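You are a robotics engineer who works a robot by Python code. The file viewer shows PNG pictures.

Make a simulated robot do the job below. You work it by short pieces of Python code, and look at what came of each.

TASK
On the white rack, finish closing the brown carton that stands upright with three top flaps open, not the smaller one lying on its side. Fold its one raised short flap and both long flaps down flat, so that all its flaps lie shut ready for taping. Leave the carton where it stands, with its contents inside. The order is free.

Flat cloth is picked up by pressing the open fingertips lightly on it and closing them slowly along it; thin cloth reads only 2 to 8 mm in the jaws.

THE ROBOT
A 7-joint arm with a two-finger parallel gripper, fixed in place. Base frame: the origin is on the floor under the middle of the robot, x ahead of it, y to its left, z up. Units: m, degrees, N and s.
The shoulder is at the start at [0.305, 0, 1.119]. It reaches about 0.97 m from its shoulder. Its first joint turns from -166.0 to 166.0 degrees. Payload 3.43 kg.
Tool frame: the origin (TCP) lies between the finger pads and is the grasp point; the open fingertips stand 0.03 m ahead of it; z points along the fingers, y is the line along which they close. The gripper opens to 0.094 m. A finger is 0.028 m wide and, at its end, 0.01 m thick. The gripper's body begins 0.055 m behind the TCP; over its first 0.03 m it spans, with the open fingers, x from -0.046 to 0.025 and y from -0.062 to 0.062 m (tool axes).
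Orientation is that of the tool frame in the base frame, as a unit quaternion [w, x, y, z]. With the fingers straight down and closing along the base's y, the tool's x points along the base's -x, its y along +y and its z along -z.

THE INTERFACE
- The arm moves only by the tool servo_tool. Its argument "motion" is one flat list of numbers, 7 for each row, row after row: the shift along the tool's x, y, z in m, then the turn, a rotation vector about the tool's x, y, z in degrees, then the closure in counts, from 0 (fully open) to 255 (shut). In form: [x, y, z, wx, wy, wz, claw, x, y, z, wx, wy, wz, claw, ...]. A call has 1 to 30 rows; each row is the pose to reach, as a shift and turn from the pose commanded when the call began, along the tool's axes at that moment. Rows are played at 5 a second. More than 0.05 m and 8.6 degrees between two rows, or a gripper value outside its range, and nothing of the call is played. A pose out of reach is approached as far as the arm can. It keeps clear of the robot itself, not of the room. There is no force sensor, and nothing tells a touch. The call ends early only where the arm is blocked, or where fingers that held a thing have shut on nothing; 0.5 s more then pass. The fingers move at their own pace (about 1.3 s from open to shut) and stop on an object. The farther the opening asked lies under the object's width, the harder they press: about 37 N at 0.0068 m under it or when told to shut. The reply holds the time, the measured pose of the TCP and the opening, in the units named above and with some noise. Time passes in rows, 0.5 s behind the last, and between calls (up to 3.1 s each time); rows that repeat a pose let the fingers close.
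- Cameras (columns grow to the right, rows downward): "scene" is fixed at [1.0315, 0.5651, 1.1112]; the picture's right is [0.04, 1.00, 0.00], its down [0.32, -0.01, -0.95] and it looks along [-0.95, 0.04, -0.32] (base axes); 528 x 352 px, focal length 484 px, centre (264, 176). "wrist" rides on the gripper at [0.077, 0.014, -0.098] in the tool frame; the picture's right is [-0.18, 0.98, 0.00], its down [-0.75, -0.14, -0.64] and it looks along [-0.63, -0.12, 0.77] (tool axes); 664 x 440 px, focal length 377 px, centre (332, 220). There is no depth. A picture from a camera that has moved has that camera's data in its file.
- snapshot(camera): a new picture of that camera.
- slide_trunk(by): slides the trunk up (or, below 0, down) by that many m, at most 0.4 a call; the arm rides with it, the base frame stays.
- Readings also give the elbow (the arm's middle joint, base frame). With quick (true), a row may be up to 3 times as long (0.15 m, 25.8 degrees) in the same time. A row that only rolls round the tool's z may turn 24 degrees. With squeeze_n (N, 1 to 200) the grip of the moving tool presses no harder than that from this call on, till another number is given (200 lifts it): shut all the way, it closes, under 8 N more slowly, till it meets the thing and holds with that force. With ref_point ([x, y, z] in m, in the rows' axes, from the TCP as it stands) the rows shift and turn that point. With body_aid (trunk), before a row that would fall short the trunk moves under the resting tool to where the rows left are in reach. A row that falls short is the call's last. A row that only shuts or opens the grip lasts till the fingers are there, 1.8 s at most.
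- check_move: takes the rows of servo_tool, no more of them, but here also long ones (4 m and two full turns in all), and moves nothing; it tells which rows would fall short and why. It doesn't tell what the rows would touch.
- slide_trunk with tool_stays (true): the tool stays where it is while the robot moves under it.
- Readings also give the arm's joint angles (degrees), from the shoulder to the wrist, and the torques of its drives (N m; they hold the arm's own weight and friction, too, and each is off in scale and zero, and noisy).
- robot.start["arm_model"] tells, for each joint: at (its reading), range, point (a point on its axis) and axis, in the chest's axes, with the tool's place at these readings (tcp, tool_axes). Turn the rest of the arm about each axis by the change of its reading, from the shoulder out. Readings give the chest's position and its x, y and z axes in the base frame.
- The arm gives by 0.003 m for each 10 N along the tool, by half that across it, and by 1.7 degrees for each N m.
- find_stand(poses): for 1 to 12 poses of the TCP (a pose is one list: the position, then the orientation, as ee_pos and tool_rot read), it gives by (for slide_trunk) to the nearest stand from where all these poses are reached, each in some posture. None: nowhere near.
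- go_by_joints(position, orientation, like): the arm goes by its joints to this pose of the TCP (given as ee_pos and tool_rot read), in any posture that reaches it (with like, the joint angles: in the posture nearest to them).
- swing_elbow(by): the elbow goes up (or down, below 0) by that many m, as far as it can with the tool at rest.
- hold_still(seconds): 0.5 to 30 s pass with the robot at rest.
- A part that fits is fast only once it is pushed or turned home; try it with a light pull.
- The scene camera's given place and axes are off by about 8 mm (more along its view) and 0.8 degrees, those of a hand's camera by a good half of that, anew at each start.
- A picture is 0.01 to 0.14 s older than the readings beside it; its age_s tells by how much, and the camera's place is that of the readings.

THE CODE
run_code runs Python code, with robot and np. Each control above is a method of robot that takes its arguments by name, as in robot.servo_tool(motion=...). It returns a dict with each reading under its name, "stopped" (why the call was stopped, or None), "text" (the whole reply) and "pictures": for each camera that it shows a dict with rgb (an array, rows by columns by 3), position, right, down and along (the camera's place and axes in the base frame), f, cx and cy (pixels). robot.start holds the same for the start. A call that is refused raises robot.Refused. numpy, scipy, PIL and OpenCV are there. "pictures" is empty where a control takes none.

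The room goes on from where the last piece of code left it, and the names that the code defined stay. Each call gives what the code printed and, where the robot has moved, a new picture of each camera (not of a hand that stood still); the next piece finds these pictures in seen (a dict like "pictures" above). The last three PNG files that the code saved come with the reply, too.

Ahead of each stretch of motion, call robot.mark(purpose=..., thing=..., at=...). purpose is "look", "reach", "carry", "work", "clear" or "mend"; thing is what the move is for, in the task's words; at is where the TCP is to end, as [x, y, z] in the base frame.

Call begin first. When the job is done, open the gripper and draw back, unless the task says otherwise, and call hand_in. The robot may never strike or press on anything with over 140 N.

Request:
begin()

```text
The code runs in /workdir/runs/start0.
clock: 0.0
ee_pos: [0.0588, 0.5, 0.9616]
tool_rot: [0.0, 0.0, 1.0, 0.0]
finger_gap: 0.0941
joint angles: [19.6, -83.7, -103.4, 98.0, -85.4, -104.1, 63.7]
joint torques: [-0.19, -22.83, -10.25, -0.27, 0.17, -0.01, -0.09]
elbow: [-0.0598, 0.1705, 1.0832]
trunk travel left (down, up): [-0.234, 0.256]
chest position: [0.3049, 0.0024, 1.1177]
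chest axes: [[1.0, 0.0, -0.0006], [0.0, 1.0, -0.001], [0.0006, 0.001, 1.0]]
at 0 s; pictures: scene, wrist
```

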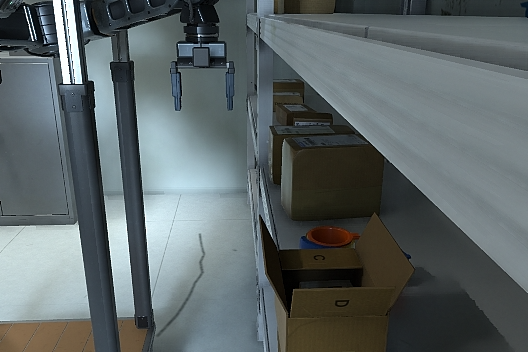

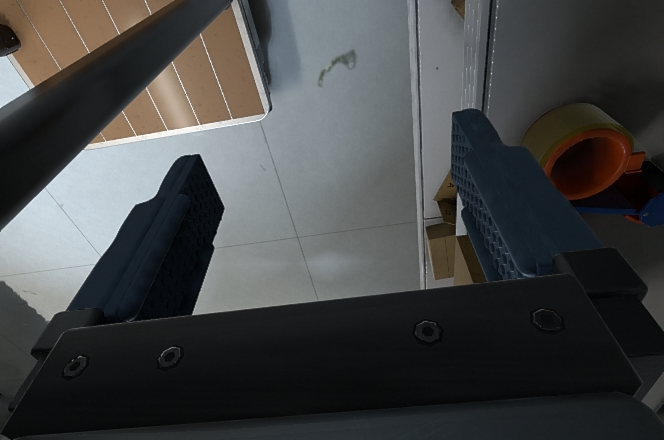

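```python
from PIL import Image
import json
s=robot.start
print(s.keys())
print(s['arm_model'])
for k,p in s['pictures'].items():
    print(k,{a:b for a,b in p.items() if a!='rgb'})
im=Image.fromarray(s['pictures']['scene']['rgb'])
im.resize((1584,1056),Image.LANCZOS).save('a.png')
im.crop((230,180,450,352)).resize((1320,1032),Image.LANCZOS).save('b.png')
```

```text
dict_keys(['stopped', 'text', 'clock', 'ee_pos', 'tool_rot', 'finger_gap', 'joint angles', 'joint torques', 'elbow', 'trunk travel left (down, up)', 'chest position', 'chest axes', 'pictures', 'arm_model'])
{'at': [19.59, -83.65, -103.36, 98.03, -85.42, -104.06, 63.69], 'range': [[-164.0, 164.0], [-84.0, 124.0], [-147.0, 147.0], [2.0, 147.0], [-164.0, 164.0], [-115.0, 115.0], [-172.0, 172.0]], 'point': [[-0.0007, -0.0012, 0.101], [-0.0006, -0.0011, 0.001], [-0.1138, 0.0392, -0.0124], [-0.366, 0.1692, -0.0346], [-0.3514, 0.2865, -0.0097], [-0.247, 0.4977, 0.0496], [-0.247, 0.4978, -0.0204]], 'axis': [[0.0006, 0.001, -1.0], [-0.3352, -0.9421, -0.0011], [-0.9363, 0.3333, -0.1107], [0.1793, 0.1827, -0.9667], [0.4298, 0.8693, 0.244], [0.8964, -0.4431, -0.0001], [0.0005, 0.0011, -1.0]], 'slides': [False, False, False, False, False, False, False], 'tcp': [-0.2469, 0.4979, -0.1554], 'tool_axes': [[-1.0, 0.0, -0.0005], [0.0, 1.0, 0.0011], [0.0005, 0.0011, -1.0]]}
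scene {'position': array([1.0315, 0.5651, 1.1112]), 'right': array([0.0416, 0.9991, 0.    ]), 'down': array([ 0.3218, -0.0134, -0.9467]), 'along': array([-0.9459,  0.0393, -0.3221]), 'f': 483.6, 'cx': 264.0, 'cy': 176.0, 'age_s': 0.113}
wrist {'position': array([-0.0174,  0.5144,  1.0577]), 'right': array([ 1.854e-01,  9.827e-01, -9.000e-04]), 'down': array([ 0.7546, -0.1417,  0.6406]), 'along': array([ 0.6294, -0.1195, -0.7678]), 'f': 377.4, 'cx': 332.0, 'cy': 220.0, 'age_s': 0.108}
at 0 s; pictures: a.png, b.png
```

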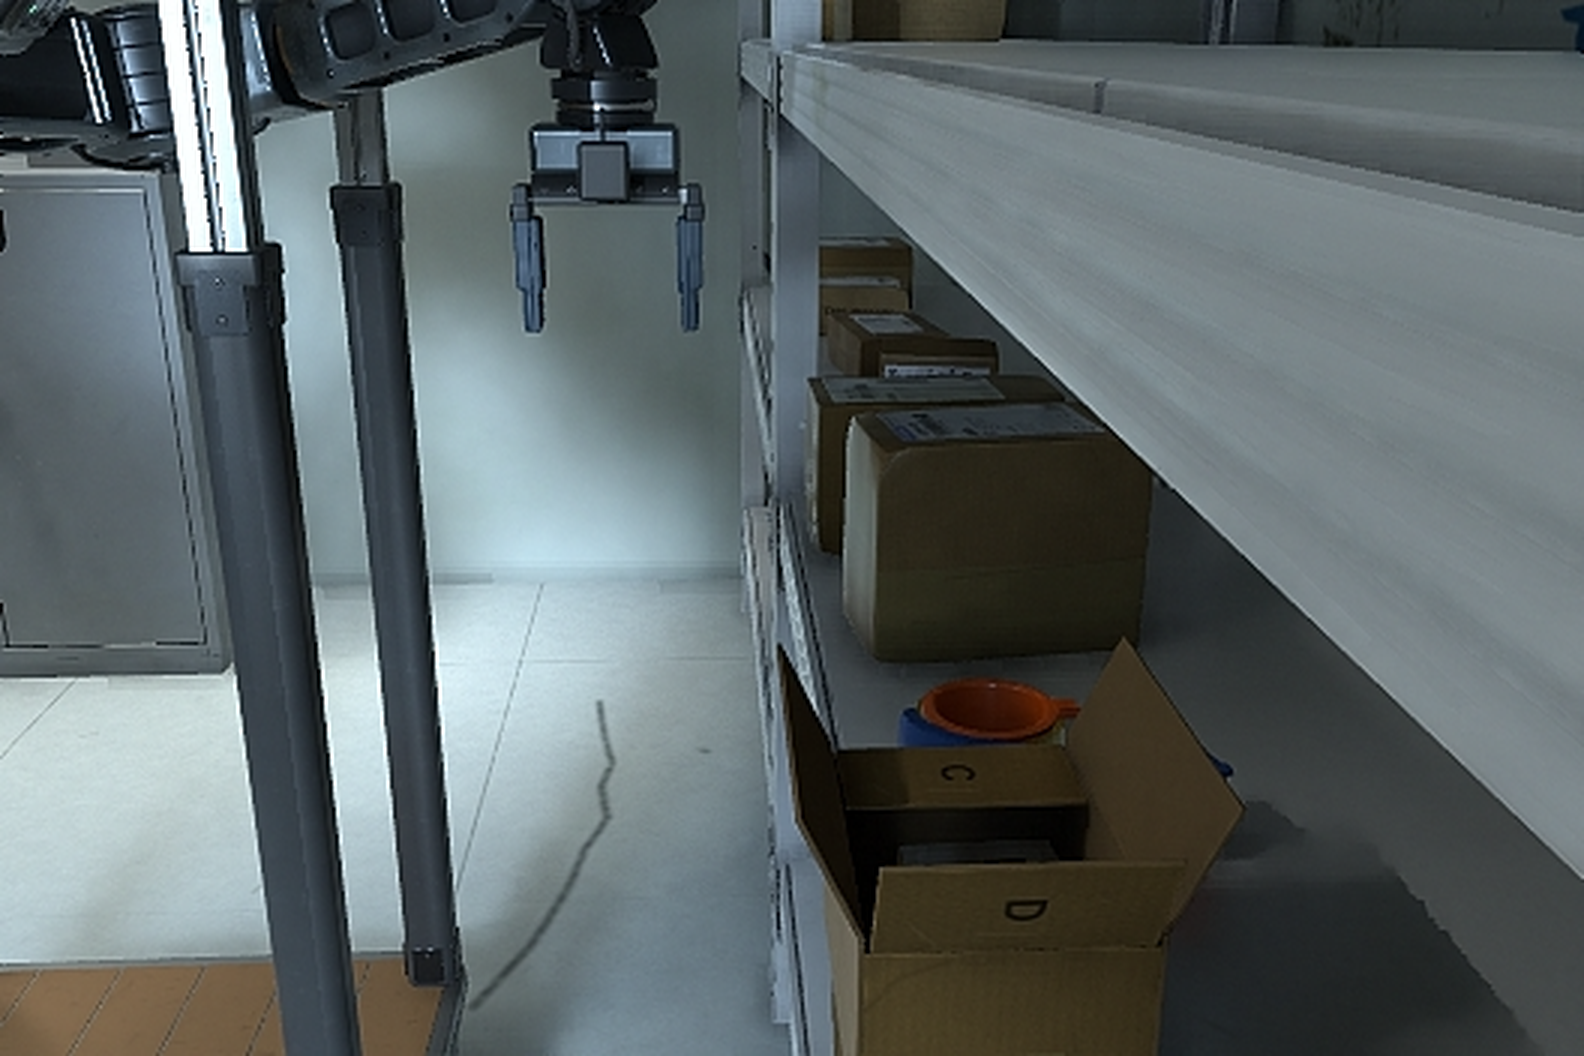

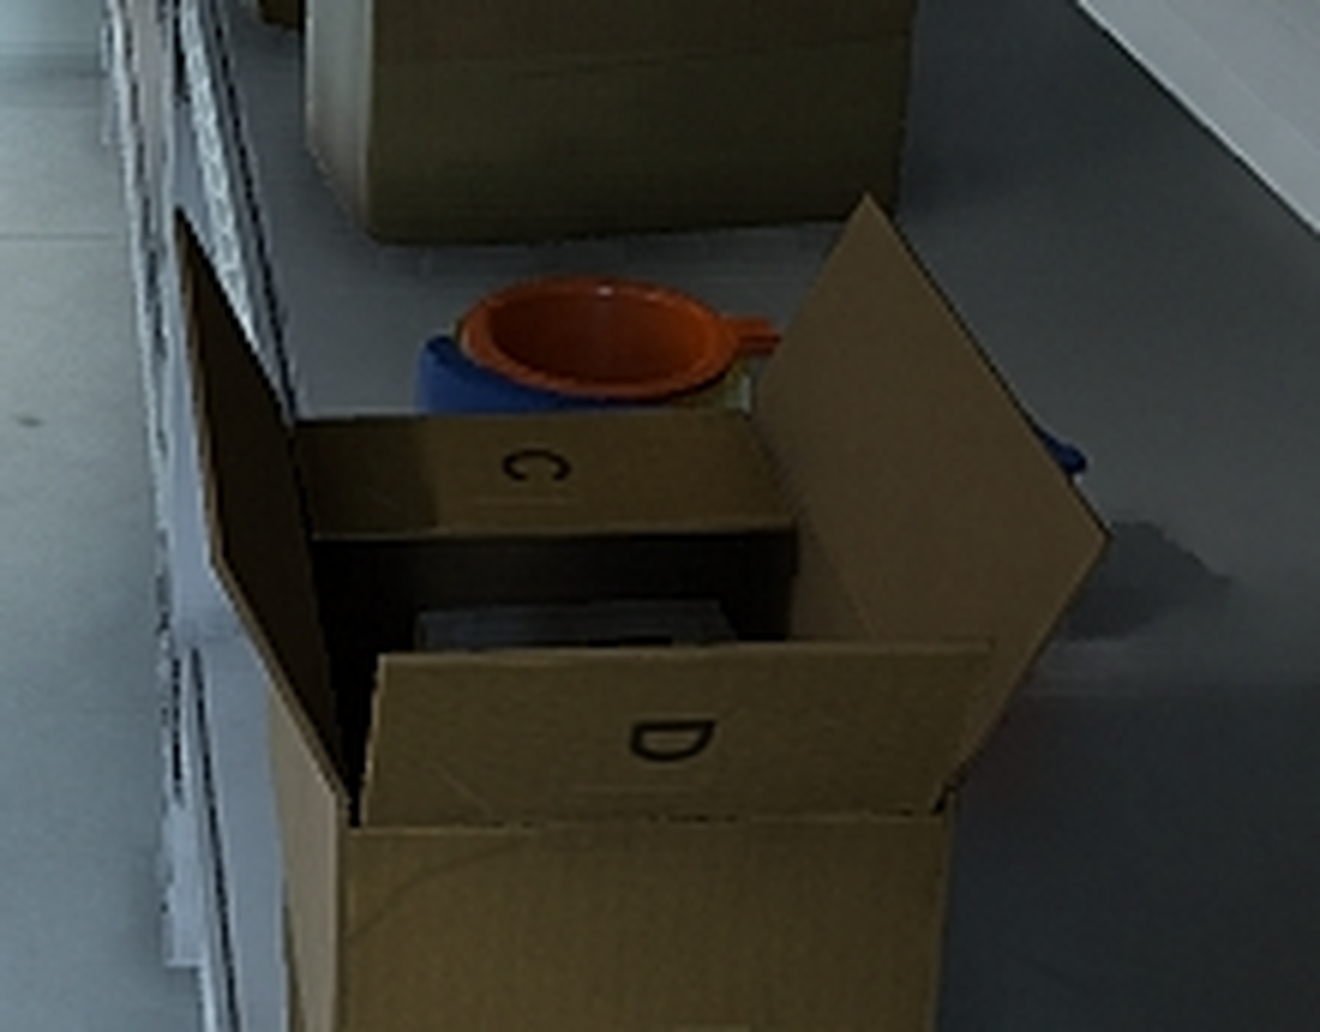

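```python
P0=s['pictures']
def ray(p,u,v):
    d=p['along']+p['right']*(u-p['cx'])/p['f']+p['down']*(v-p['cy'])/p['f']
    return np.array(p['position']),d/np.linalg.norm(d)
def tri(*obs):
    A=np.zeros((3,3));b=np.zeros(3)
    for p,u,v in obs:
        o,d=ray(p,u,v);M=np.eye(3)-np.outer(d,d);A+=M;b+=M@o
    X=np.linalg.solve(A,b)
    return X,[np.linalg.norm(np.cross(X-ray(p,u,v)[0],ray(p,u,v)[1])) for p,u,v in obs]
def proj(p,X):
    d=np.array(X)-p['position']
    z=d@p['along'];return np.array([p['cx']+p['f']*(d@p['right'])/z,p['cy']+p['f']*(d@p['down'])/z])
def hit(p,u,v,ax,val):
    o,d=ray(p,u,v);return o+d*(val-o[ax])/d[ax]
np.set_printoptions(precision=4,suppress=True)
print(tri((P0['scene'],330,236),(P0['wrist'],589,166)))
print(proj(P0['scene'],[0.0588,0.5-0.052,0.9316]),proj(P0['scene'],[0.0588,0.552,0.9316]))
w=P0['wrist']['rgb'].astype(float)/255
Image.fromarray((w**0.55*255).astype(np.uint8)).resize((1328,880),Image.LANCZOS).save('a.png')
w=P0['scene']['rgb'].astype(float)/255
Image.fromarray((w**0.55*255).astype(np.uint8)).resize((1584,1056),Image.LANCZOS).save('b.png')
```

```text
(array([0.2312, 0.7261, 0.7246]), [np.float64(0.007554522303639066), np.float64(0.007554522303639071)])
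[185.7659 105.7357] [237.5035 105.34  ]
at 0 s; pictures: a.png, b.png
```

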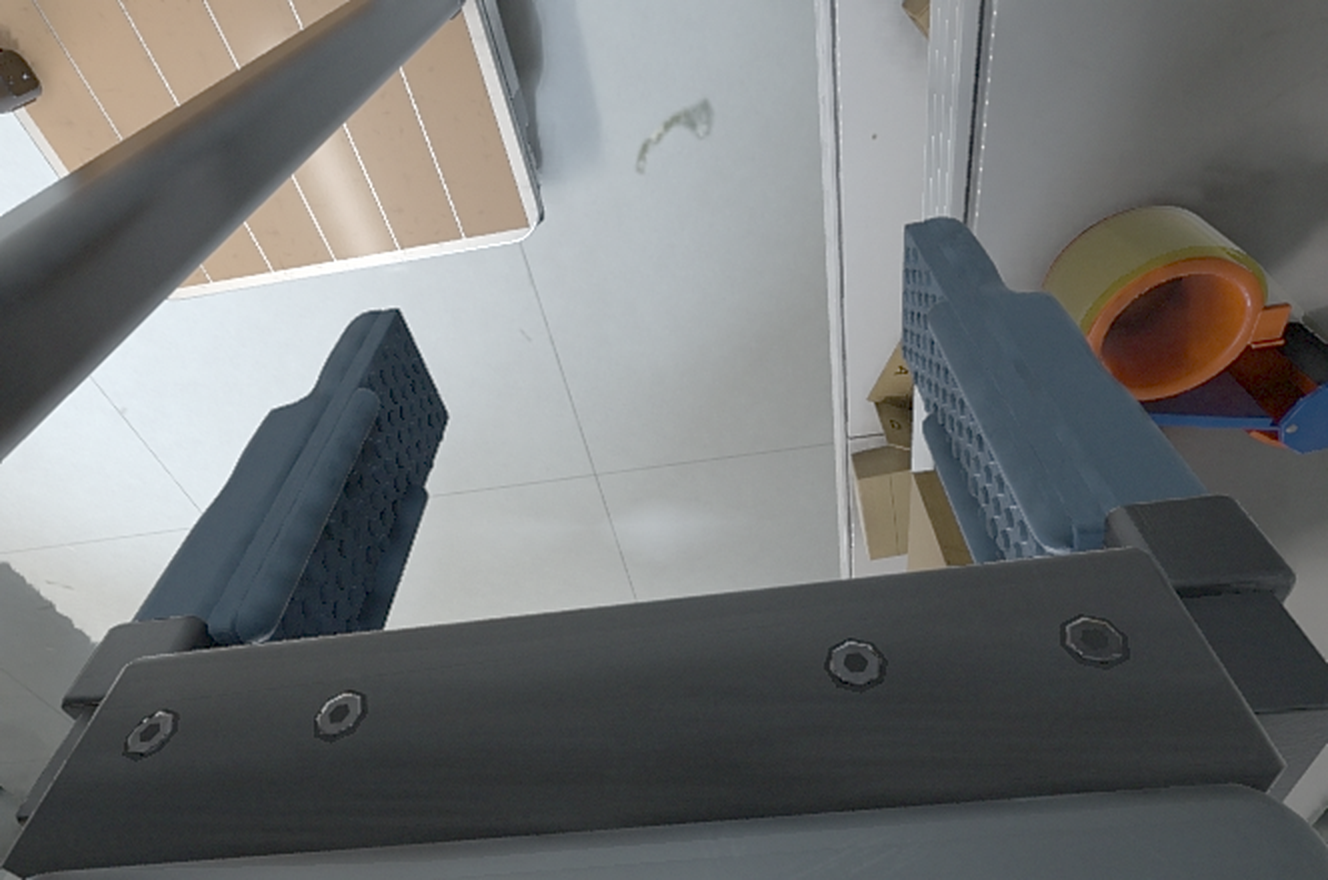

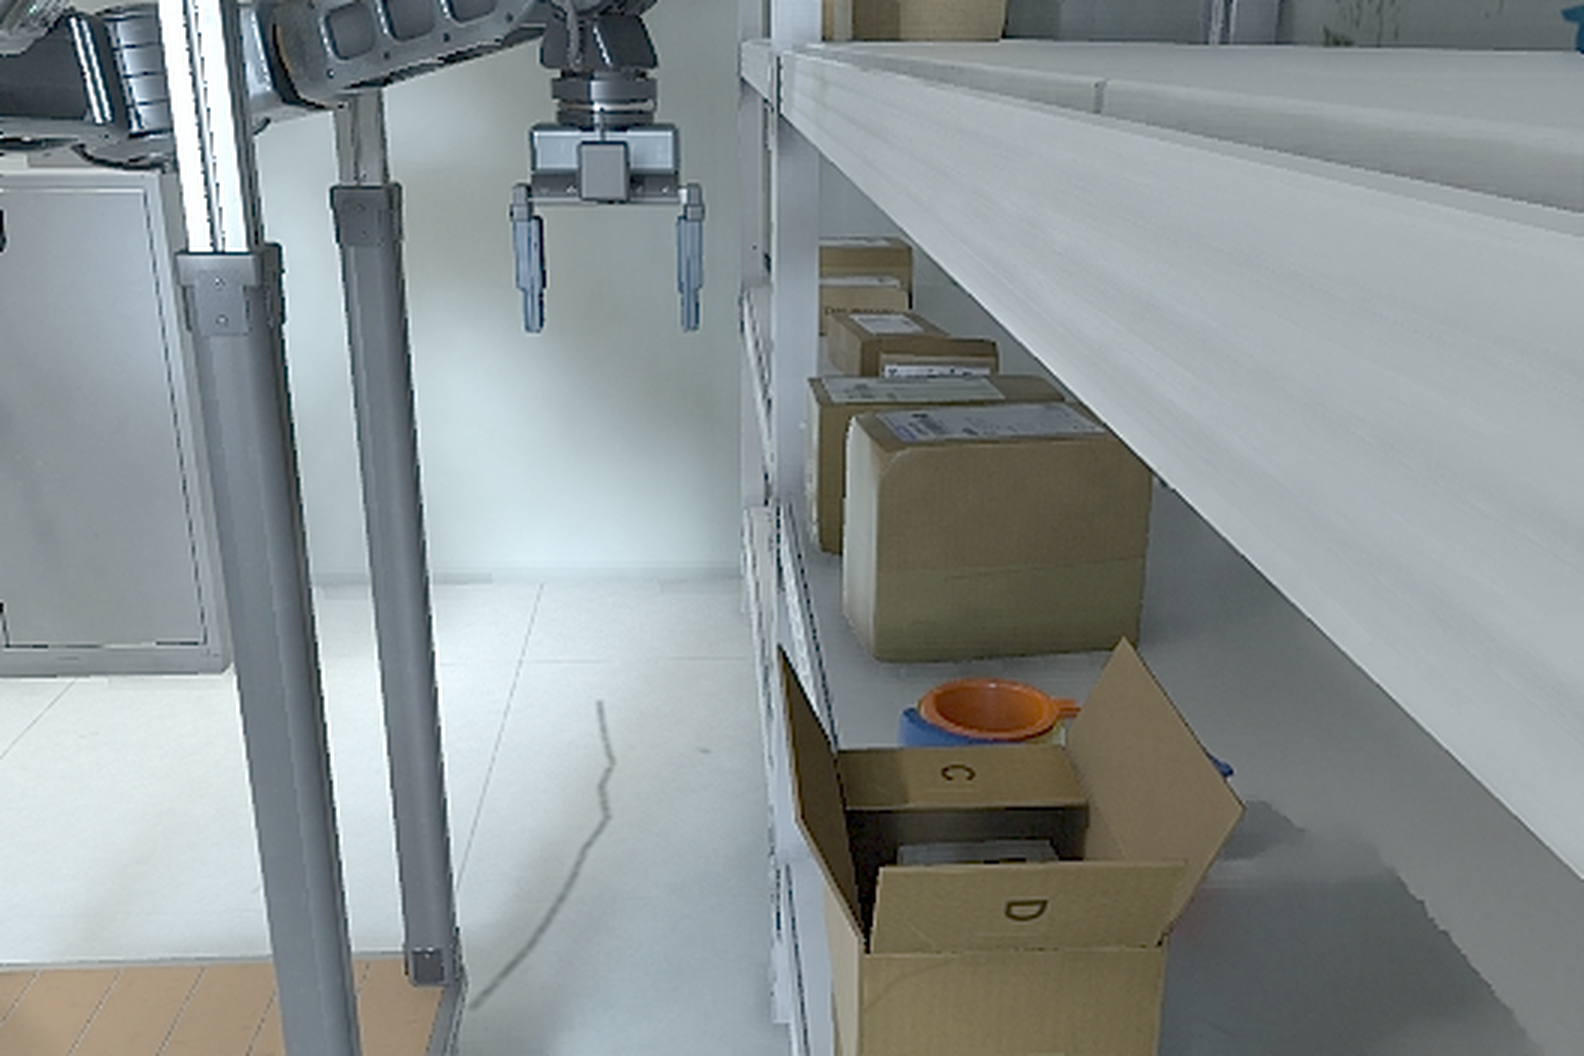

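```python
from scipy.spatial.transform import Rotation as Rot, Slerp
def q2R(q): return Rot.from_quat([q[1],q[2],q[3],q[0]]).as_matrix()
def R2q(R):
    q=Rot.from_matrix(R).as_quat();return [float(q[3]),float(q[0]),float(q[1]),float(q[2])]
cur_p=np.array(s['ee_pos']);cur_R=q2R(s['tool_rot'])
def rows_for(poses,p0=None,R0=None):
    p0=cur_p if p0 is None else p0; R0=cur_R if R0 is None else R0
    out=[]
    for p,R,c in poses:
        out+=list(R0.T@(np.array(p)-p0))+list(np.degrees(Rot.from_matrix(R0.T@R).as_rotvec()))+[c]
    return [float(x) for x in out]
r=robot.check_move(motion=rows_for([([x,0.5,0.9616],cur_R,0) for x in np.arange(0.09,0.55,0.03)]))
print(r['text'])
print(r.keys())
def Rzx(z,xh):
    z=np.array(z,float);z/=np.linalg.norm(z);x=np.array(xh,float);x-=z*(x@z);x/=np.linalg.norm(x);return np.stack([x,np.cross(z,x),z],1)
for xh in ([0,0,1],[0,0,-1],[1,0,0],[-1,0,0]):
    print(xh,robot.find_stand(poses=[[0.45,0.7,0.8]+R2q(Rzx([0,1,-0.7],xh))])['text'])
```

```text
would fall short: row 5, 6, 7, 8, 9, 10, 11, 12, 13, 14, 15, 16 (row 5: the arm would meet the robot's body; short by 0.005 m and 0.0 degrees; another posture of the arm reaches the last pose; with body_aid the robot looks for a place from which the rows are in reach)
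dict_keys(['stopped', 'text', 'would fall short', 'pictures'])
[0, 0, 1] by: 0.0
[0, 0, -1] by: 0.0
[1, 0, 0] by: 0.0
[-1, 0, 0] by: 0.0
at 0 s; pictures: scene, wrist
```

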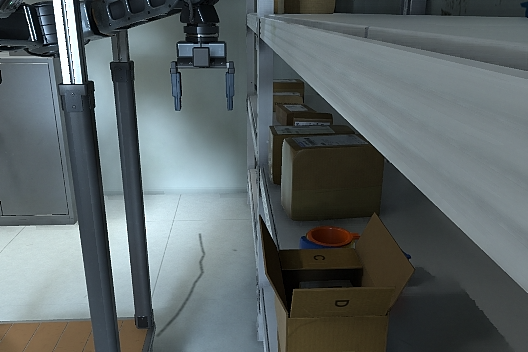

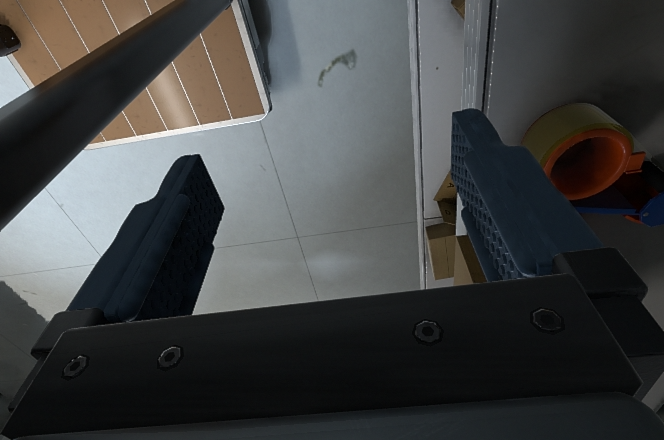

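```python
am=s['arm_model'];AT=np.array(am['at']);PT=np.array(am['point']);AX=np.array(am['axis']);AX/=np.linalg.norm(AX,axis=1)[:,None]
RNG=np.array(am['range']);CH0=np.array(s['chest position']);CA=np.array(s['chest axes']).T
def rod(a,t):
    K=np.array([[0,-a[2],a[1]],[a[2],0,-a[0]],[-a[1],a[0],0]]);return np.eye(3)+np.sin(t)*K+(1-np.cos(t))*K@K
def fk(q,ch=CH0):
    R=CA.copy();t=np.array(ch,float);pts=[];axs=[]
    for i in range(7):
        pts.append(R@PT[i]+t);axs.append(R@AX[i])
        Ri=rod(AX[i],np.radians(q[i]-AT[i]));t=t+R@(PT[i]-Ri@PT[i]);R=R@Ri
    return R@np.array(am['tcp'])+t,R@np.array(am['tool_axes']).T,np.array(pts),np.array(axs)
print(fk(AT))
print(fk(np.zeros(7)))
# average a few scene frames
fr=[robot.snapshot(camera='scene')['pictures']['scene']['rgb'].astype(float) for i in range(6)]
S0=np.mean(fr,0)
def show(a,box,k,name,g=0.6):
    im=Image.fromarray((np.clip(np.array(a,float)/255,0,1)**g*255).astype(np.uint8)).crop(box)
    im.resize((im.width*k,im.height*k),Image.BICUBIC).save(name)
show(S0,(0,0,264,176),6,'a.png')
show(S0,(245,200,425,352),8,'b.png')
```

```text
(array([0.0579, 0.5001, 0.962 ]), array([[-1.    ,  0.    , -0.0001],
       [-0.    ,  1.    ,  0.0001],
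       [ 0.0001,  0.0001, -1.    ]]), array([[ 0.3043,  0.0013,  1.2187],
       [ 0.3043,  0.0013,  1.1187],
       [ 0.1911,  0.0416,  1.1053],
       [-0.0611,  0.1716,  1.0832],
       [-0.0465,  0.2889,  1.1079],
       [ 0.0579,  0.5001,  1.167 ],
       [ 0.0579,  0.5002,  1.097 ]]), array([[ 0.    ,  0.    , -1.    ],
       [-0.3352, -0.9421,  0.    ],
       [-0.9364,  0.3332, -0.1105],
       [ 0.1787,  0.1817, -0.967 ],
       [ 0.43  ,  0.8696,  0.2429],
       [ 0.8965, -0.4431, -0.0002],
       [-0.0001,  0.0001, -1.    ]]))
(array([0.3042, 0.0014, 0.1536]), array([[-1., -0., -0.],
       [-0.,  1.,  0.],
       [ 0.,  0., -1.]]), array([[0.3043, 0.0013, 1.2187],
       [0.3043, 0.0013, 1.1187],
       [0.3043, 0.0013, 0.9978],
       [0.3432, 0.0013, 0.7159],
       [0.3042, 0.0014, 0.6016],
       [0.3042, 0.0014, 0.3586],
       [0.3042, 0.0014, 0.2886]]), array([[ 0.    ,  0.    , -1.    ],
       [ 0.0001, -1.    ,  0.    ],
       [-0.0001, -0.    , -1.    ],
       [ 0.0002, -1.    , -0.    ],
       [-0.0001,  0.    , -1.    ],
       [ 0.0002, -1.    , -0.0001],
       [-0.    ,  0.    , -1.    ]]))
at 0 s; pictures: a.png, b.png
```

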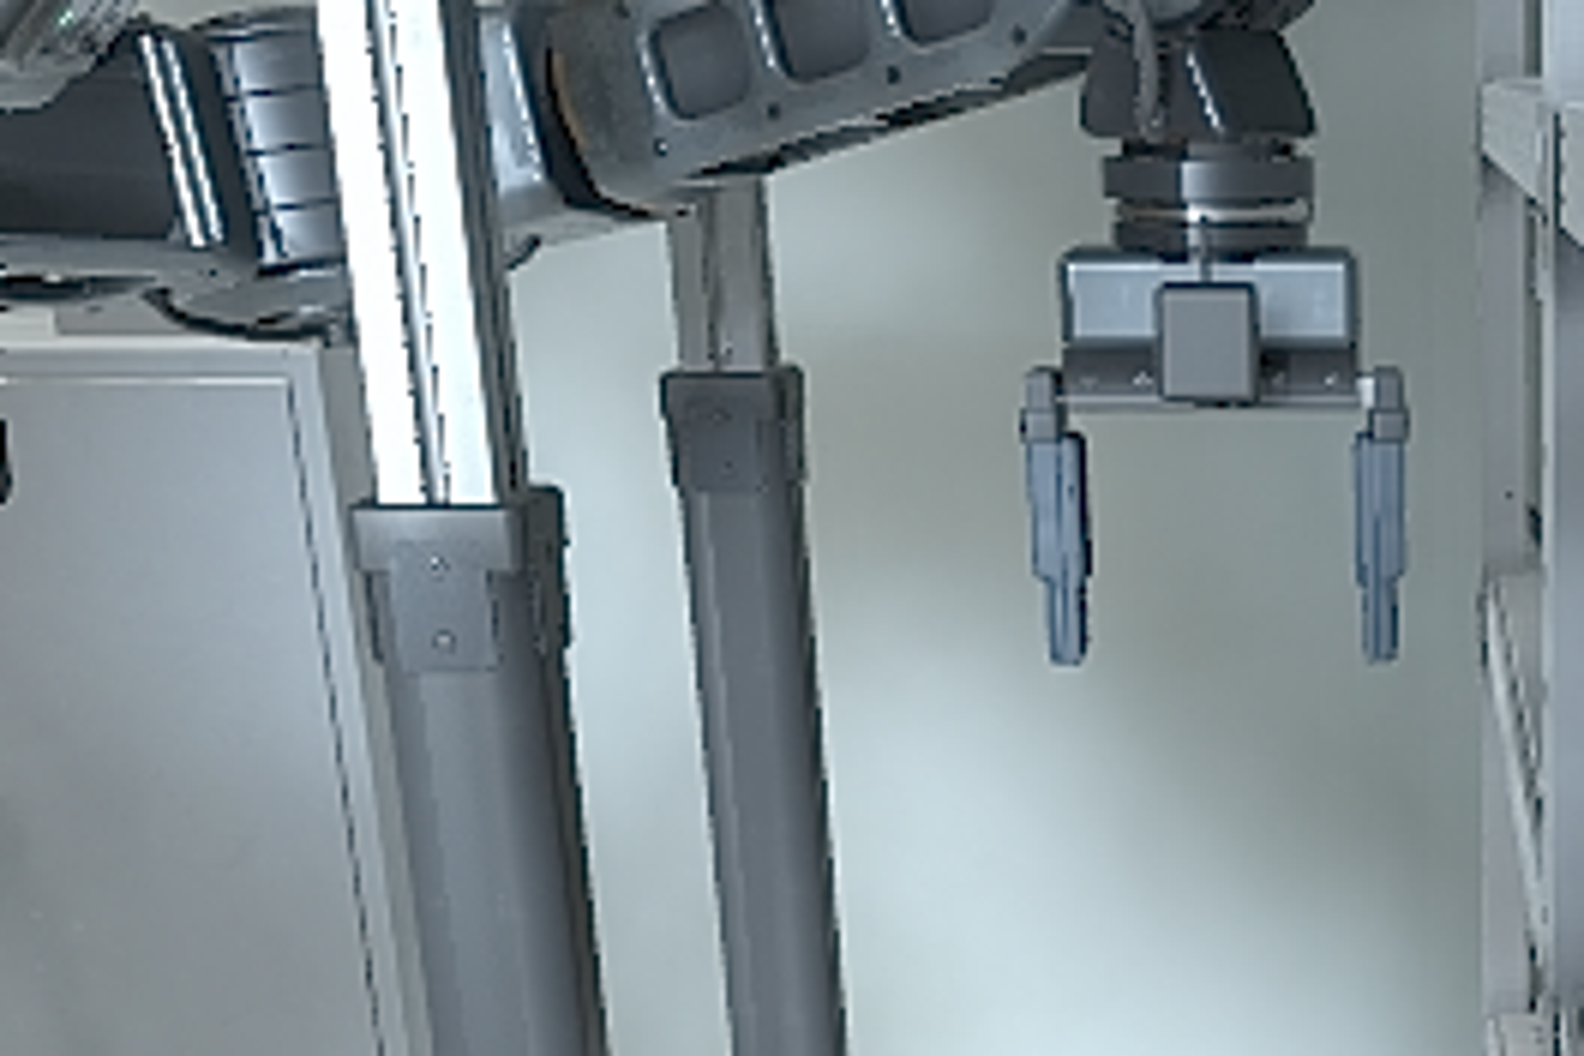

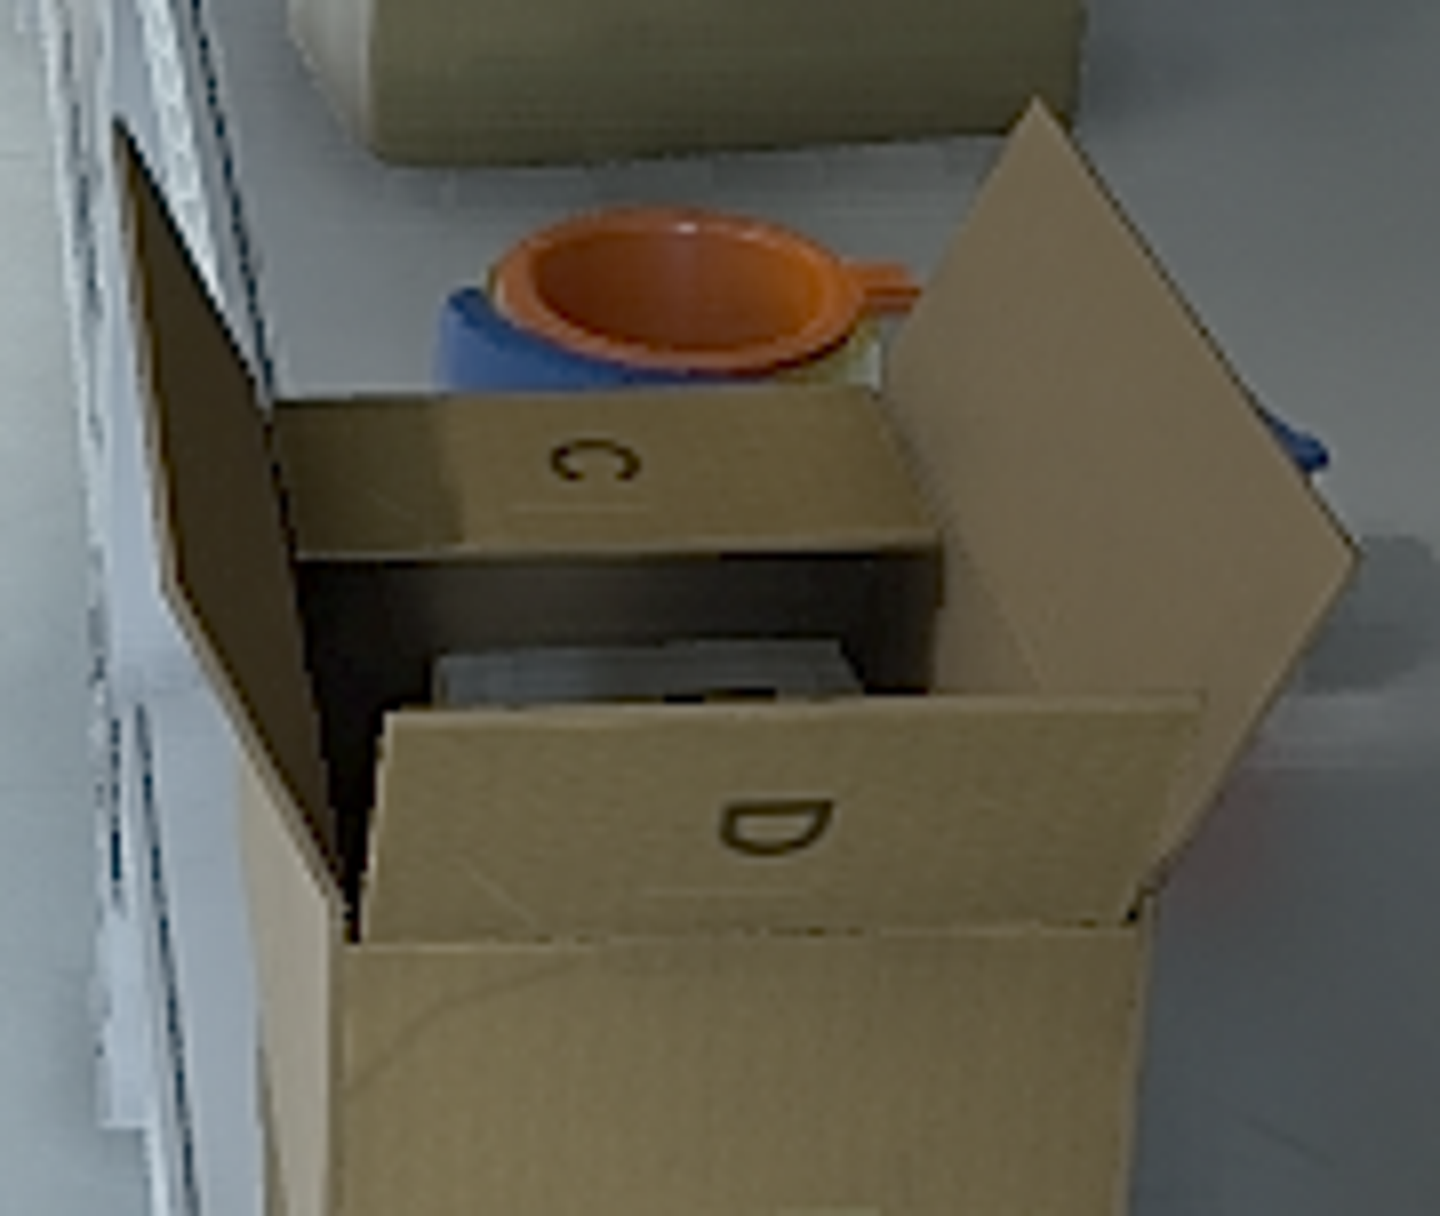

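```python
from scipy.optimize import least_squares, minimize
def camc(p,rv,dt):
    R=Rot.from_rotvec(rv).as_matrix();q=dict(p)
    for k in('right','down','along'):q[k]=R@p[k]
    q['position']=p['position']+dt;return q
def res(x):
    c=camc(P0['scene'],x[:3],x[3:])
    r=list(proj(c,[0.0588,0.448,0.9316])-[178,110.3])+list(proj(c,[0.0588,0.552,0.9316])-[230.2,109.8])
    return r+list(x[:3]/0.01)+list(x[3:]/0.006)
x=least_squares(res,np.zeros(6)).x;print(np.degrees(x[:3]),x[3:]);SC=camc(P0['scene'],x[:3],x[3:])
def carton(v):
    cx,cy,zt,yaw,L,W,F,aA,aB,aD,aC,dh=v
    R=rod([0,0,1],np.radians(yaw));T=lambda a:np.array([cx,cy,zt])+R@np.array(a)
    sn=lambda a:np.sin(np.radians(a));cs=lambda a:np.cos(np.radians(a))
    o={}
    for nx,sx in(('p',1),('m',-1)):
        for ny,sy in(('f',-1),('b',1)): o['c'+nx+ny]=T([sx*L/2,sy*W/2,0])
        o['A'+nx]=T([sx*(L/2-.001),-W/2+.0015+F*cs(aA),dh+F*sn(aA)])
        o['B'+nx]=T([sx*(L/2-.001),W/2-.0015-F*cs(aB),dh+F*sn(aB)])
    for ny,sy in(('f',-1),('b',1)):
        o['D'+ny]=T([L/2-.0015-F*cs(aD),sy*(W/2-.004),F*sn(aD)])
        o['C'+ny]=T([-L/2+.0015+F*cs(aC),sy*(W/2-.004),F*sn(aC)])
    return o
obsS={'cpf':(286.8,318.5),'cpb':(388.5,315.3),'cmf':(278,250.3),'cmb':(356,248.1),'Df':(293.25,289.1),'Db':(395.4,286.5),'Ap':(266,274),'Am':(259.6,214.6),'Bp':(415,268.5),'Bm':(374.5,212),'Cb':(362.25,267.6)}
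for zt in(0.74,0.77,0.80):
    def res(v):
        o=carton(v);return np.r_[np.concatenate([proj(SC,o[k])-u for k,u in obsS.items()]),(v[2]-zt)*1e4,(v[11]-.004)*500]
    r=least_squares(res,[.45,.69,zt,0,.17,.12,.06,110,115,110,0,.004]);print(r.x,r.cost)
print(hit(SC,85,170,0,0.084),hit(SC,131,170,1,0.254),hit(SC,528,292,1,0.63),hit(SC,528,292,1,0.645))
```

```text
[ 0.0856  0.3689 -0.6334] [-0.001   0.004   0.0022]
[  0.3999   0.6952   0.74    -0.3808   0.1919   0.1326   0.0676 116.5374
 115.8326 116.246    1.8163   0.0053] 3.672245484735221
[  0.4506   0.6851   0.77    -0.3818   0.1765   0.1223   0.0619 116.6642
 115.8774 116.1653   1.7697   0.0052] 3.4461135431992584
[  0.5013   0.675    0.8     -0.384    0.1612   0.112    0.0563 116.7893
 115.9142 116.1002   1.7382   0.005 ] 3.3719206641067707
[0.084  0.2579 0.8164] [-0.3269  0.254   0.6855] [0.9437 0.63   1.0575] [0.9223 0.645  1.0437]
at 0 s; pictures: none, as the robot has not moved
```

```python
def ik(p,R,q0,ch=CH0,w=1e-4):
    def res(q):
        a,B,_,_=fk(q,ch);return np.r_[a-p,0.3*Rot.from_matrix(B@R.T).as_rotvec(),w*np.radians(q-q0)]
    r=least_squares(res,np.clip(q0,RNG[:,0]+1e-3,RNG[:,1]-1e-3),bounds=(RNG[:,0],RNG[:,1]));return r.x,np.linalg.norm(r.fun[:6])
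def dirR(az,pitch,roll=0):
    a,b=np.radians([az,pitch]);return Rzx([np.cos(a)*np.cos(b),np.sin(a)*np.cos(b),-np.sin(b)],[0,0,1])@rod([0,0,1],np.radians(roll))
WC={k:cur_R.T@P0['wrist'][k] for k in('right','down','along')};WCp=cur_R.T@(P0['wrist']['position']-cur_p)
def wcam(p,R):
    d={k:R@v for k,v in WC.items()};d.update(position=np.array(p)+R@WCp,f=377.4,cx=332,cy=220);return d
V=np.array([0.4506,0.6851,0.77,-0.38,0.1765,0.1223,0.0619,116.6,115.9,116.2,1.8,0.0052])
pG=np.array([0.56,0.53,0.92]);RG=dirR(135,40)
print({k:proj(wcam(pG,RG),v).round() for k,v in carton(V).items()})
for q0 in([100,-50,0,60,0,-60,0],[90,-70,-100,60,-85,-100,60],[90,-50,-140,60,-85,-100,60],[140,-60,100,60,0,-60,0],[-60,40,0,60,0,-60,0]):
    q,e=ik(pG,RG,np.array(q0,float));print(q.round(),e,fk(q)[2][3])
```

```text
{'cpf': array([416., 134.]), 'cpb': array([514.,   8.]), 'Ap': array([394., 127.]), 'Bp': array([571., -98.]), 'cmf': array([243.,  19.]), 'cmb': array([332., -90.]), 'Am': array([186., -12.]), 'Bm': array([ 344., -202.]), 'Df': array([463., 116.]), 'Cf': array([302.,  52.]), 'Db': array([579., -33.]), 'Cb': array([390., -56.])}
[  84.  -84.  -84.   97.  -46. -115.   52.] 0.03835570633608014 [0.2994 0.4033 1.0729]
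[  84.  -84.  -84.   97.  -46. -115.   52.] 0.038355706336818486 [0.2994 0.4033 1.0729]
[  84.  -84.  -84.   97.  -46. -115.   52.] 0.03835570633695402 [0.2994 0.4033 1.0729]
[164. -48. 131.  98. -99.  90. -41.] 1.9895853198571632e-07 [0.6015 0.1171 0.8697]
[ -49.   38.   -0.   98.   58. -115.  130.] 1.7393971321471922e-07 [0.4879 0.2096 0.8243]
at 0 s; pictures: none, as the robot has not moved
```

```python
import time
def fkb(Q,ch=CH0):
    n=len(Q);R=np.tile(CA,(n,1,1));t=np.tile(np.array(ch,float),(n,1));pts=[]
    for i in range(7):
        pts.append(R@PT[i]+t)
        a=AX[i];K=np.array([[0,-a[2],a[1]],[a[2],0,-a[0]],[-a[1],a[0],0]]);th=np.radians(Q[:,i]-AT[i])[:,None,None]
        Ri=np.eye(3)+np.sin(th)*K+(1-np.cos(th))*(K@K)
        t=t+np.einsum('nij,nj->ni',R,PT[i]-Ri@PT[i]);R=R@Ri
    return R@np.array(am['tcp'])+t,R@np.array(am['tool_axes']).T,np.stack(pts,1)
HS=np.array([[0,0,0.015,.02],[0,0,-.025,.025],[0,.03,-.08,.04],[0,-.03,-.08,.04],[0,0,-.14,.042],[.077,.014,-.098,.035]])
def spheres(Q,ch=CH0):
    p,R,J=fkb(Q,ch);C=[];r=[]
    for f in(.4,.6,.8,1):C.append(J[:,1]+f*(J[:,3]-J[:,1]));r.append(.062)
    for f in(.2,.4,.6,.8,1):C.append(J[:,3]+f*(J[:,5]-J[:,3]));r.append(.055)
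    for h in HS:C.append(p+R@h[:3]);r.append(h[3])
    return np.stack(C,1),np.array(r),p,R
POSTS=np.array([[.084,.256],[.084,-.256],[-.28,.258],[-.28,-.258]])
def clear(Q):
    C,r,p,R=spheres(Q)
    d=np.linalg.norm(C[:,:,None,:2]-POSTS,axis=-1).min(-1)-r-.033
    return d,C[:,:,2]-r-.28,.62-C[:,:,1]-r,p,R
pG=np.array([0.55,0.555,0.92]);RG=dirR(125,27)
print({k:proj(wcam(pG,RG),v).round() for k,v in carton(V).items()})
from scipy.interpolate import BSpline
NC=8;kn=np.r_[[0]*3,np.linspace(0,1,NC-2),[1]*3];tt=np.linspace(0,1,50)
Bm=BSpline(kn,np.eye(NC),3)(tt)
def plan(mid,qe):
    C0=np.array([np.interp(np.linspace(0,1,NC),[0,.5,1],[AT[j],mid[j],qe[j]]) for j in range(7)]).T
    def res(x):
        Q=Bm@np.vstack([AT,x.reshape(-1,7)]);d,dz,dy,p,R=clear(Q)
        return np.r_[(np.radians(np.diff(Q,axis=0))*[1,1,1,1,.6,.6,.4]).ravel(),3*np.diff(p,axis=0).ravel(),.6*np.diff(R,axis=0).ravel(),
          10*np.minimum(d-np.minimum(.045,.015+tt*.3)[:,None],0).ravel(),10*np.minimum(dz-.05,0).ravel(),10*np.minimum(dy-.02,0).ravel(),50*(p[-1]-pG),10*(R[-1]-RG).ravel()]
    lo=np.tile(RNG[:,0]+10,NC-1);hi=np.tile(RNG[:,1]-12,NC-1)
    r=least_squares(res,np.clip(C0[1:].ravel(),lo+.1,hi-.1),bounds=(lo,hi),max_nfev=120)
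    return Bm@np.vstack([AT,r.x.reshape(-1,7)]),r.cost
sols=[]
for mid,qe in(([0,-50,-30,100,0,-60,60],[-25,70,-80,95,80,-80,100]),([0,-50,-30,100,-85,0,60],[-25,70,-80,95,-100,80,-80]),([-30,-60,-30,130,0,-70,60],[-25,70,-80,95,80,-80,100])):
    t0=time.time();Q,c=plan(mid,qe);d,dz,dy,p,R=clear(Q);sols.append(Q)
    print('cost',c,time.time()-t0,d.min(),np.linalg.norm(np.diff(p,axis=0),axis=1).sum())
    for i in list(range(0,50,5))+[49]:print(Q[i].round(),p[i].round(2),R[i][:,2].round(2),d[i].min().round(3))
```

```text
{'cpf': array([398., 212.]), 'cpb': array([465.,  90.]), 'Ap': array([375., 206.]), 'Bp': array([492.,   3.]), 'cmf': array([220., 132.]), 'cmb': array([292.,  36.]), 'Am': array([164., 111.]), 'Bm': array([289., -43.]), 'Df': array([440., 186.]), 'Cf': array([278., 152.]), 'Db': array([513.,  49.]), 'Cb': array([345.,  55.])}
cost 1.9531670653771058 5.613828182220459 -0.0390934103568333 1.487713696782099
[  20.  -84. -103.   98.  -85. -104.   64.] [0.06 0.5  0.96] [-0.  0. -1.] 0.02
[  -2.  -73. -103.  107.  -82.  -95.   92.] [-0.03  0.41  0.9 ] [ 0.13  0.19 -0.97] 0.062
[ -20.  -53. -108.  104.  -78.  -89.  128.] [-0.11  0.33  0.83] [ 0.24  0.47 -0.85] 0.036
[-12. -14. -95. 100. -23. -85. 130.] [0.11 0.42 0.56] [ 0.07  0.3  -0.95] -0.038
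[  2.  20. -79. 100.  36. -83. 119.] [0.47 0.46 0.6 ] [-0.21  0.37 -0.9 ] 0.274
[  2.  27. -74. 105.  50. -83. 121.] [0.51 0.47 0.68] [-0.29  0.48 -0.82] 0.289
[ -3.  25. -74. 109.  47. -83. 130.] [0.46 0.49 0.7 ] [-0.32  0.5  -0.8 ] 0.28
[ -5.  31. -69. 108.  57. -80. 134.] [0.49 0.51 0.76] [-0.38  0.57 -0.73] 0.29
[ -6.  39. -64. 105.  70. -76. 137.] [0.53 0.52 0.83] [-0.44  0.65 -0.62] 0.303
[ -9.  42. -60. 103.  77. -72. 141.] [0.54 0.54 0.87] [-0.48  0.69 -0.53] 0.304
[-10.  46. -57. 101.  83. -70. 144.] [0.55 0.55 0.92] [-0.51  0.73 -0.45] 0.308
cost 1.9194497510099433 3.789773941040039 -0.03281010061797823 1.4655555357587364
[  20.  -84. -103.   98.  -85. -104.   64.] [0.06 0.5  0.96] [-0.  0. -1.] 0.02
[ -13.  -70. -114.  110. -105.  -95.   58.] [-0.02  0.34  0.99] [ 0.46  0.34 -0.82] 0.058
[ -32.  -47. -118.   99. -127.  -84.   65.] [-0.11  0.25  0.98] [ 0.58  0.81 -0.1 ] 0.041
[ -20.    2. -103.  101. -132.  -51.   86.] [0.14 0.49 0.87] [0.17 0.75 0.64] -0.027
[  -2.   47.  -88.  109. -126.  -19.   98.] [0.5  0.56 1.02] [-0.18  0.81  0.55] 0.316
[   2.   57.  -89.  114. -120.   -9.   82.] [0.51 0.55 1.04] [-0.29  0.88  0.38] 0.337
[  -1.   54.  -95.  116. -111.   -4.   53.] [0.43 0.56 0.98] [-0.38  0.89  0.26] 0.328
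[  0.  57. -91. 114. -98.  10.  26.] [0.46 0.57 0.97] [-0.43  0.9   0.05] 0.334
[  1.  63. -86. 111. -87.  26.   3.] [0.51 0.56 0.97] [-0.46  0.87 -0.16] 0.342
[ -1.  65. -85. 106. -81.  35. -20.] [0.52 0.56 0.94] [-0.5   0.8  -0.33] 0.342
[ -1.  67. -84. 101. -78.  44. -38.] [0.55 0.55 0.92] [-0.51  0.73 -0.45] 0.343
cost 0.4175581346854936 2.868809938430786 0.02023710621201539 1.4827530655419086
[  20.  -84. -103.   98.  -85. -104.   64.] [0.06 0.5  0.96] [-0.  0. -1.] 0.02
[  2. -75. -91. 104. -79. -94.  73.] [-0.01  0.41  0.83] [ 0.05 -0.02 -1.  ] 0.043
[-13. -74. -73. 109. -70. -81.  80.] [-0.05  0.3   0.72] [ 0.02 -0.02 -1.  ] 0.057
[-24. -73. -55. 112. -55. -69.  77.] [-0.05  0.19  0.61] [-0.08 -0.04 -1.  ] 0.044
[-29. -70. -38. 116. -34. -67.  68.] [0.02 0.11 0.54] [-0.17 -0.06 -0.98] 0.045
[-28. -61. -26. 124. -11. -79.  58.] [0.13 0.12 0.53] [-0.29  0.   -0.96] 0.045
[-28. -45. -20. 128.  12. -93.  60.] [0.24 0.19 0.56] [-0.39  0.22 -0.89] 0.053
[ -31.  -24.  -19.  126.   31. -101.   82.] [0.33 0.3  0.62] [-0.46  0.41 -0.79] 0.131
[ -35.   -2.  -19.  119.   47. -101.  108.] [0.41 0.41 0.7 ] [-0.51  0.53 -0.68] 0.232
[-38.  17. -16. 110.  59. -98. 125.] [0.49 0.49 0.82] [-0.52  0.65 -0.55] 0.247
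[-39.  33. -14. 101.  66. -93. 137.] [0.55 0.55 0.92] [-0.51  0.73 -0.45] 0.256
at 0 s; pictures: none, as the robot has not moved
```

```python
Q=sols[2];pp,RR,_=fkb(Q)
def resample(pp,RR,n):
    rot=Rot.from_matrix(RR)
    ds=np.maximum(np.linalg.norm(np.diff(pp,axis=0),axis=1)/.05,np.degrees((rot[1:]*rot[:-1].inv()).magnitude())/8.6)
    u=np.r_[0,np.cumsum(ds)];ui=np.linspace(0,u[-1],n+1)[1:];ui[-1]=u[-1]
    print('units',u[-1])
    return np.stack([np.interp(ui,u,pp[:,k]) for k in range(3)],1),Slerp(u,rot)(ui).as_matrix()
pp[0]=cur_p
p30,R30=resample(pp,RR,30)
tr=[(a,b,0) for a,b in zip(p30,R30)]
print(robot.check_move(motion=rows_for(tr))['text'])
ext=tr[1::2]+[([.58,.67,.85],dirR(140,42),255),([.51,.67,.79],dirR(140,42),255),([.48,.55,.88],dirR(130,42),255),([.46,.65,.8],dirR(130,42),255),([.46,.79,.87],dirR(150,33),255)]
print(robot.check_move(motion=rows_for(ext))['text'])
```

```text
units 29.656401053622236
every row is in reach
would fall short: row 20 (row 20: the arm would meet the robot's body; short by 0.079 m and 11.0 degrees; no clear posture reaches the last pose from here; it does with the tool turned by [14.0, -8.0, -25.0] degrees about the base axes; with body_aid the robot looks for a place from which the rows are in reach)
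at 0 s; pictures: scene, wrist
```

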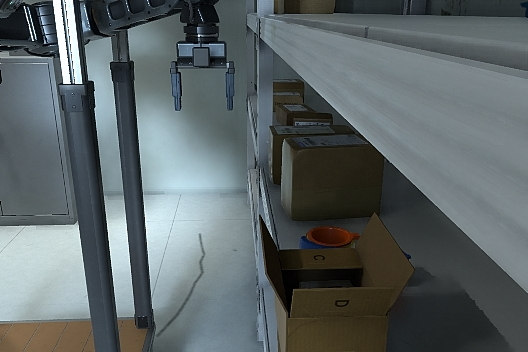

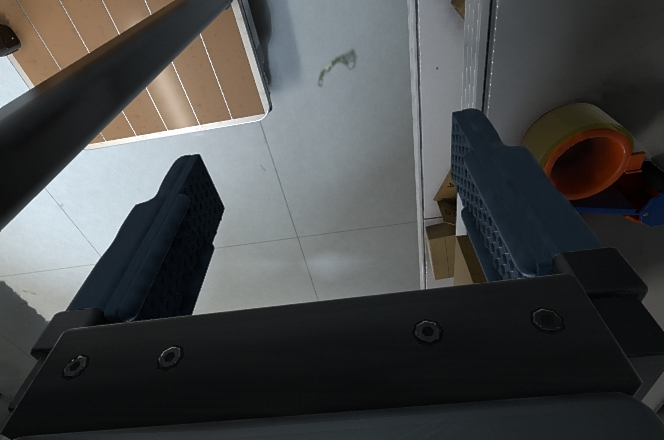

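```python
for az,pi,x in((150,33,.42),(135,35,.44),(135,42,.44),(120,40,.44),(90,40,.44)):
    e=ext[:-1]+[([x,.70,.89],dirR(az,pi),255),([x,.78,.87],dirR(az,pi),255),([x,.79,.82],dirR(az,pi),255)]
    print(az,pi,robot.check_move(motion=rows_for(e))['text'])
```

```text
150 33 would fall short: row 21, 22 (row 21: the arm would meet the robot's body; short by 0.063 m and 0.0 degrees; no clear posture reaches the last pose from here; it does with the tool turned by [14.0, -8.0, -25.0] degrees about the base axes; with body_aid the robot looks for a place from which the rows are in reach)
135 35 would fall short: row 21, 22 (row 21: the arm would meet the robot's body; short by 0.032 m and 0.0 degrees; no clear posture reaches the last pose from here; it does with the tool turned by [12.0, 3.0, -9.0] degrees about the base axes; with body_aid the robot looks for a place from which the rows are in reach)
135 42 would fall short: row 21, 22 (row 21: the arm would meet the robot's body; short by 0.041 m and 0.0 degrees; no clear posture reaches the last pose from here; it does with the tool turned by [13.0, 2.0, -8.0] degrees about the base axes; with body_aid the robot looks for a place from which the rows are in reach)
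120 40 would fall short: row 21, 22 (row 21: the arm would meet the robot's body; short by 0.02 m and 0.0 degrees; another posture of the arm reaches the last pose; with body_aid the robot looks for a place from which the rows are in reach)
90 40 every row is in reach
at 0 s; pictures: scene, wrist
```

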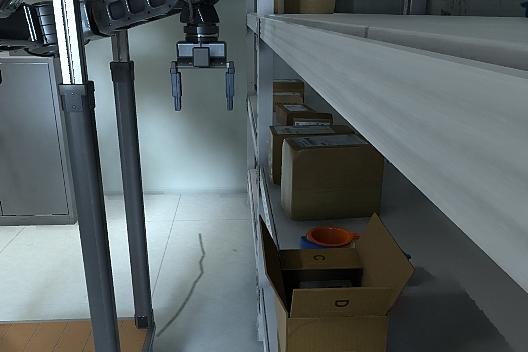

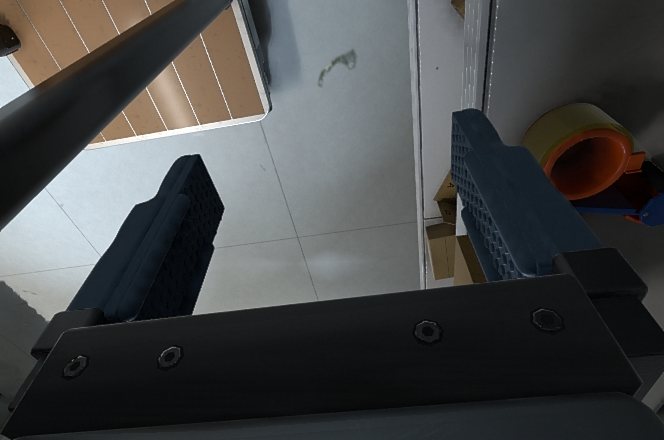

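```python
import re
base=tr[2::3]
def chk(poses,pre=None):
    pre=base if pre is None else pre
    return robot.check_move(motion=rows_for(pre+poses))['text']
for el in(5,10,15,20,30):
    line=[]
    for az in(30,45,60,70,80,90,100):
        a,b=np.radians([az,el]);d=np.array([np.cos(a)*np.cos(b),np.sin(a)*np.cos(b),-np.sin(b)])
        R=dirR(az,35);Ls=np.arange(.55,.76,.02)
        low=CH0+np.array([.45*np.cos(a),.45*np.sin(a),-.25])+.205*R[:,2]
        t=chk([(low,R,255)]+[(CH0+L*d+.205*R[:,2],R,255) for L in Ls])
        m=re.search(r'\(row (\d+): ([^;]*);',t)
        line.append('ok    ' if not m else '%.2f%s '%(np.r_[0,Ls][int(m[1])-len(base)-1],'B' if 'body' in m[2] else 'o'))
    print(el,line)
for az,pi,x in((150,33,.42),(135,35,.44),(135,42,.44),(120,40,.44),(50,40,.44)):
    print(az,pi,robot.find_stand(poses=[[x,.78,.87]+R2q(dirR(az,pi)),[x,.79,.82]+R2q(dirR(az,pi))])['text'])
```

```text
5 ['ok    ', '0.65B ', '0.61B ', '0.63B ', '0.73B ', 'ok    ', 'ok    ']
10 ['ok    ', '0.69B ', '0.67B ', '0.67B ', '0.71B ', 'ok    ', 'ok    ']
15 ['ok    ', '0.73B ', '0.71B ', '0.69B ', '0.73B ', 'ok    ', 'ok    ']
20 ['ok    ', '0.75B ', '0.73B ', '0.73B ', '0.75B ', 'ok    ', 'ok    ']
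30 ['ok    ', 'ok    ', 'ok    ', 'ok    ', 'ok    ', 'ok    ', 'ok    ']
150 33 by: None
135 35 by: None
135 42 by: None
120 40 by: -0.1
50 40 by: -0.1
at 0 s; pictures: scene, wrist
```

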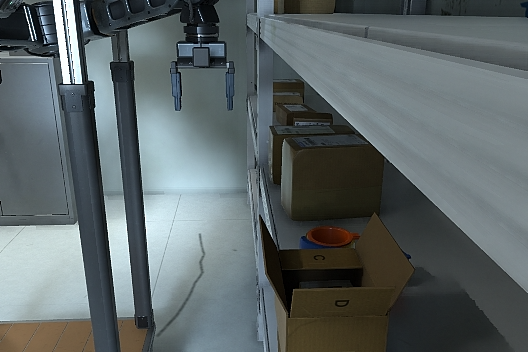

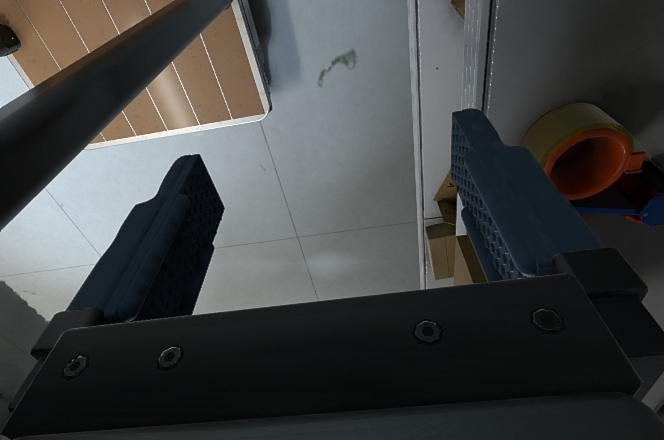

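```python
pre=base+[([.56,.67,.85],dirR(140,42),255),([.51,.67,.79],dirR(140,42),255),([.50,.65,.88],dirR(130,40),255),([.45,.55,.88],dirR(90,40),255),([.45,.65,.8],dirR(80,40),255)]
for az,pi,x in((30,33,.44),(45,35,.42),(45,35,.44),(45,42,.42),(60,40,.42),(60,45,.42),(70,45,.42)):
    e=[([x,.70,.89],dirR(az,pi),255),([x,.78,.87],dirR(az,pi),255),([x,.79,.82],dirR(az,pi),255)]
    print(az,pi,x,chk(e,pre))
```

```text
30 33 0.44 would fall short: row 16, 17, 18 (row 16: the arm would meet the robot's body; short by 0.062 m and 32.0 degrees; another posture of the arm reaches the last pose; with body_aid the robot looks for a place from which the rows are in reach)
45 35 0.42 would fall short: row 16, 17, 18 (row 16: the arm would meet the robot's body; short by 0.05 m and 17.0 degrees; another posture of the arm reaches the last pose; with body_aid the robot looks for a place from which the rows are in reach)
45 35 0.44 would fall short: row 16, 17, 18 (row 16: the arm would meet the robot's body; short by 0.044 m and 15.0 degrees; another posture of the arm reaches the last pose; with body_aid the robot looks for a place from which the rows are in reach)
45 42 0.42 would fall short: row 16, 17, 18 (row 16: the arm would meet the robot's body; short by 0.048 m and 17.0 degrees; another posture of the arm reaches the last pose; with body_aid the robot looks for a place from which the rows are in reach)
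60 40 0.42 would fall short: row 16, 17, 18 (row 16: the arm would meet the robot's body; short by 0.012 m and 2.0 degrees; another posture of the arm reaches the last pose; with body_aid the robot looks for a place from which the rows are in reach)
60 45 0.42 would fall short: row 16, 17, 18 (row 16: the arm would meet the robot's body; short by 0.008 m and 1.0 degrees; another posture of the arm reaches the last pose; with body_aid the robot looks for a place from which the rows are in reach)
70 45 0.42 every row is in reach
at 0 s; pictures: scene, wrist
```

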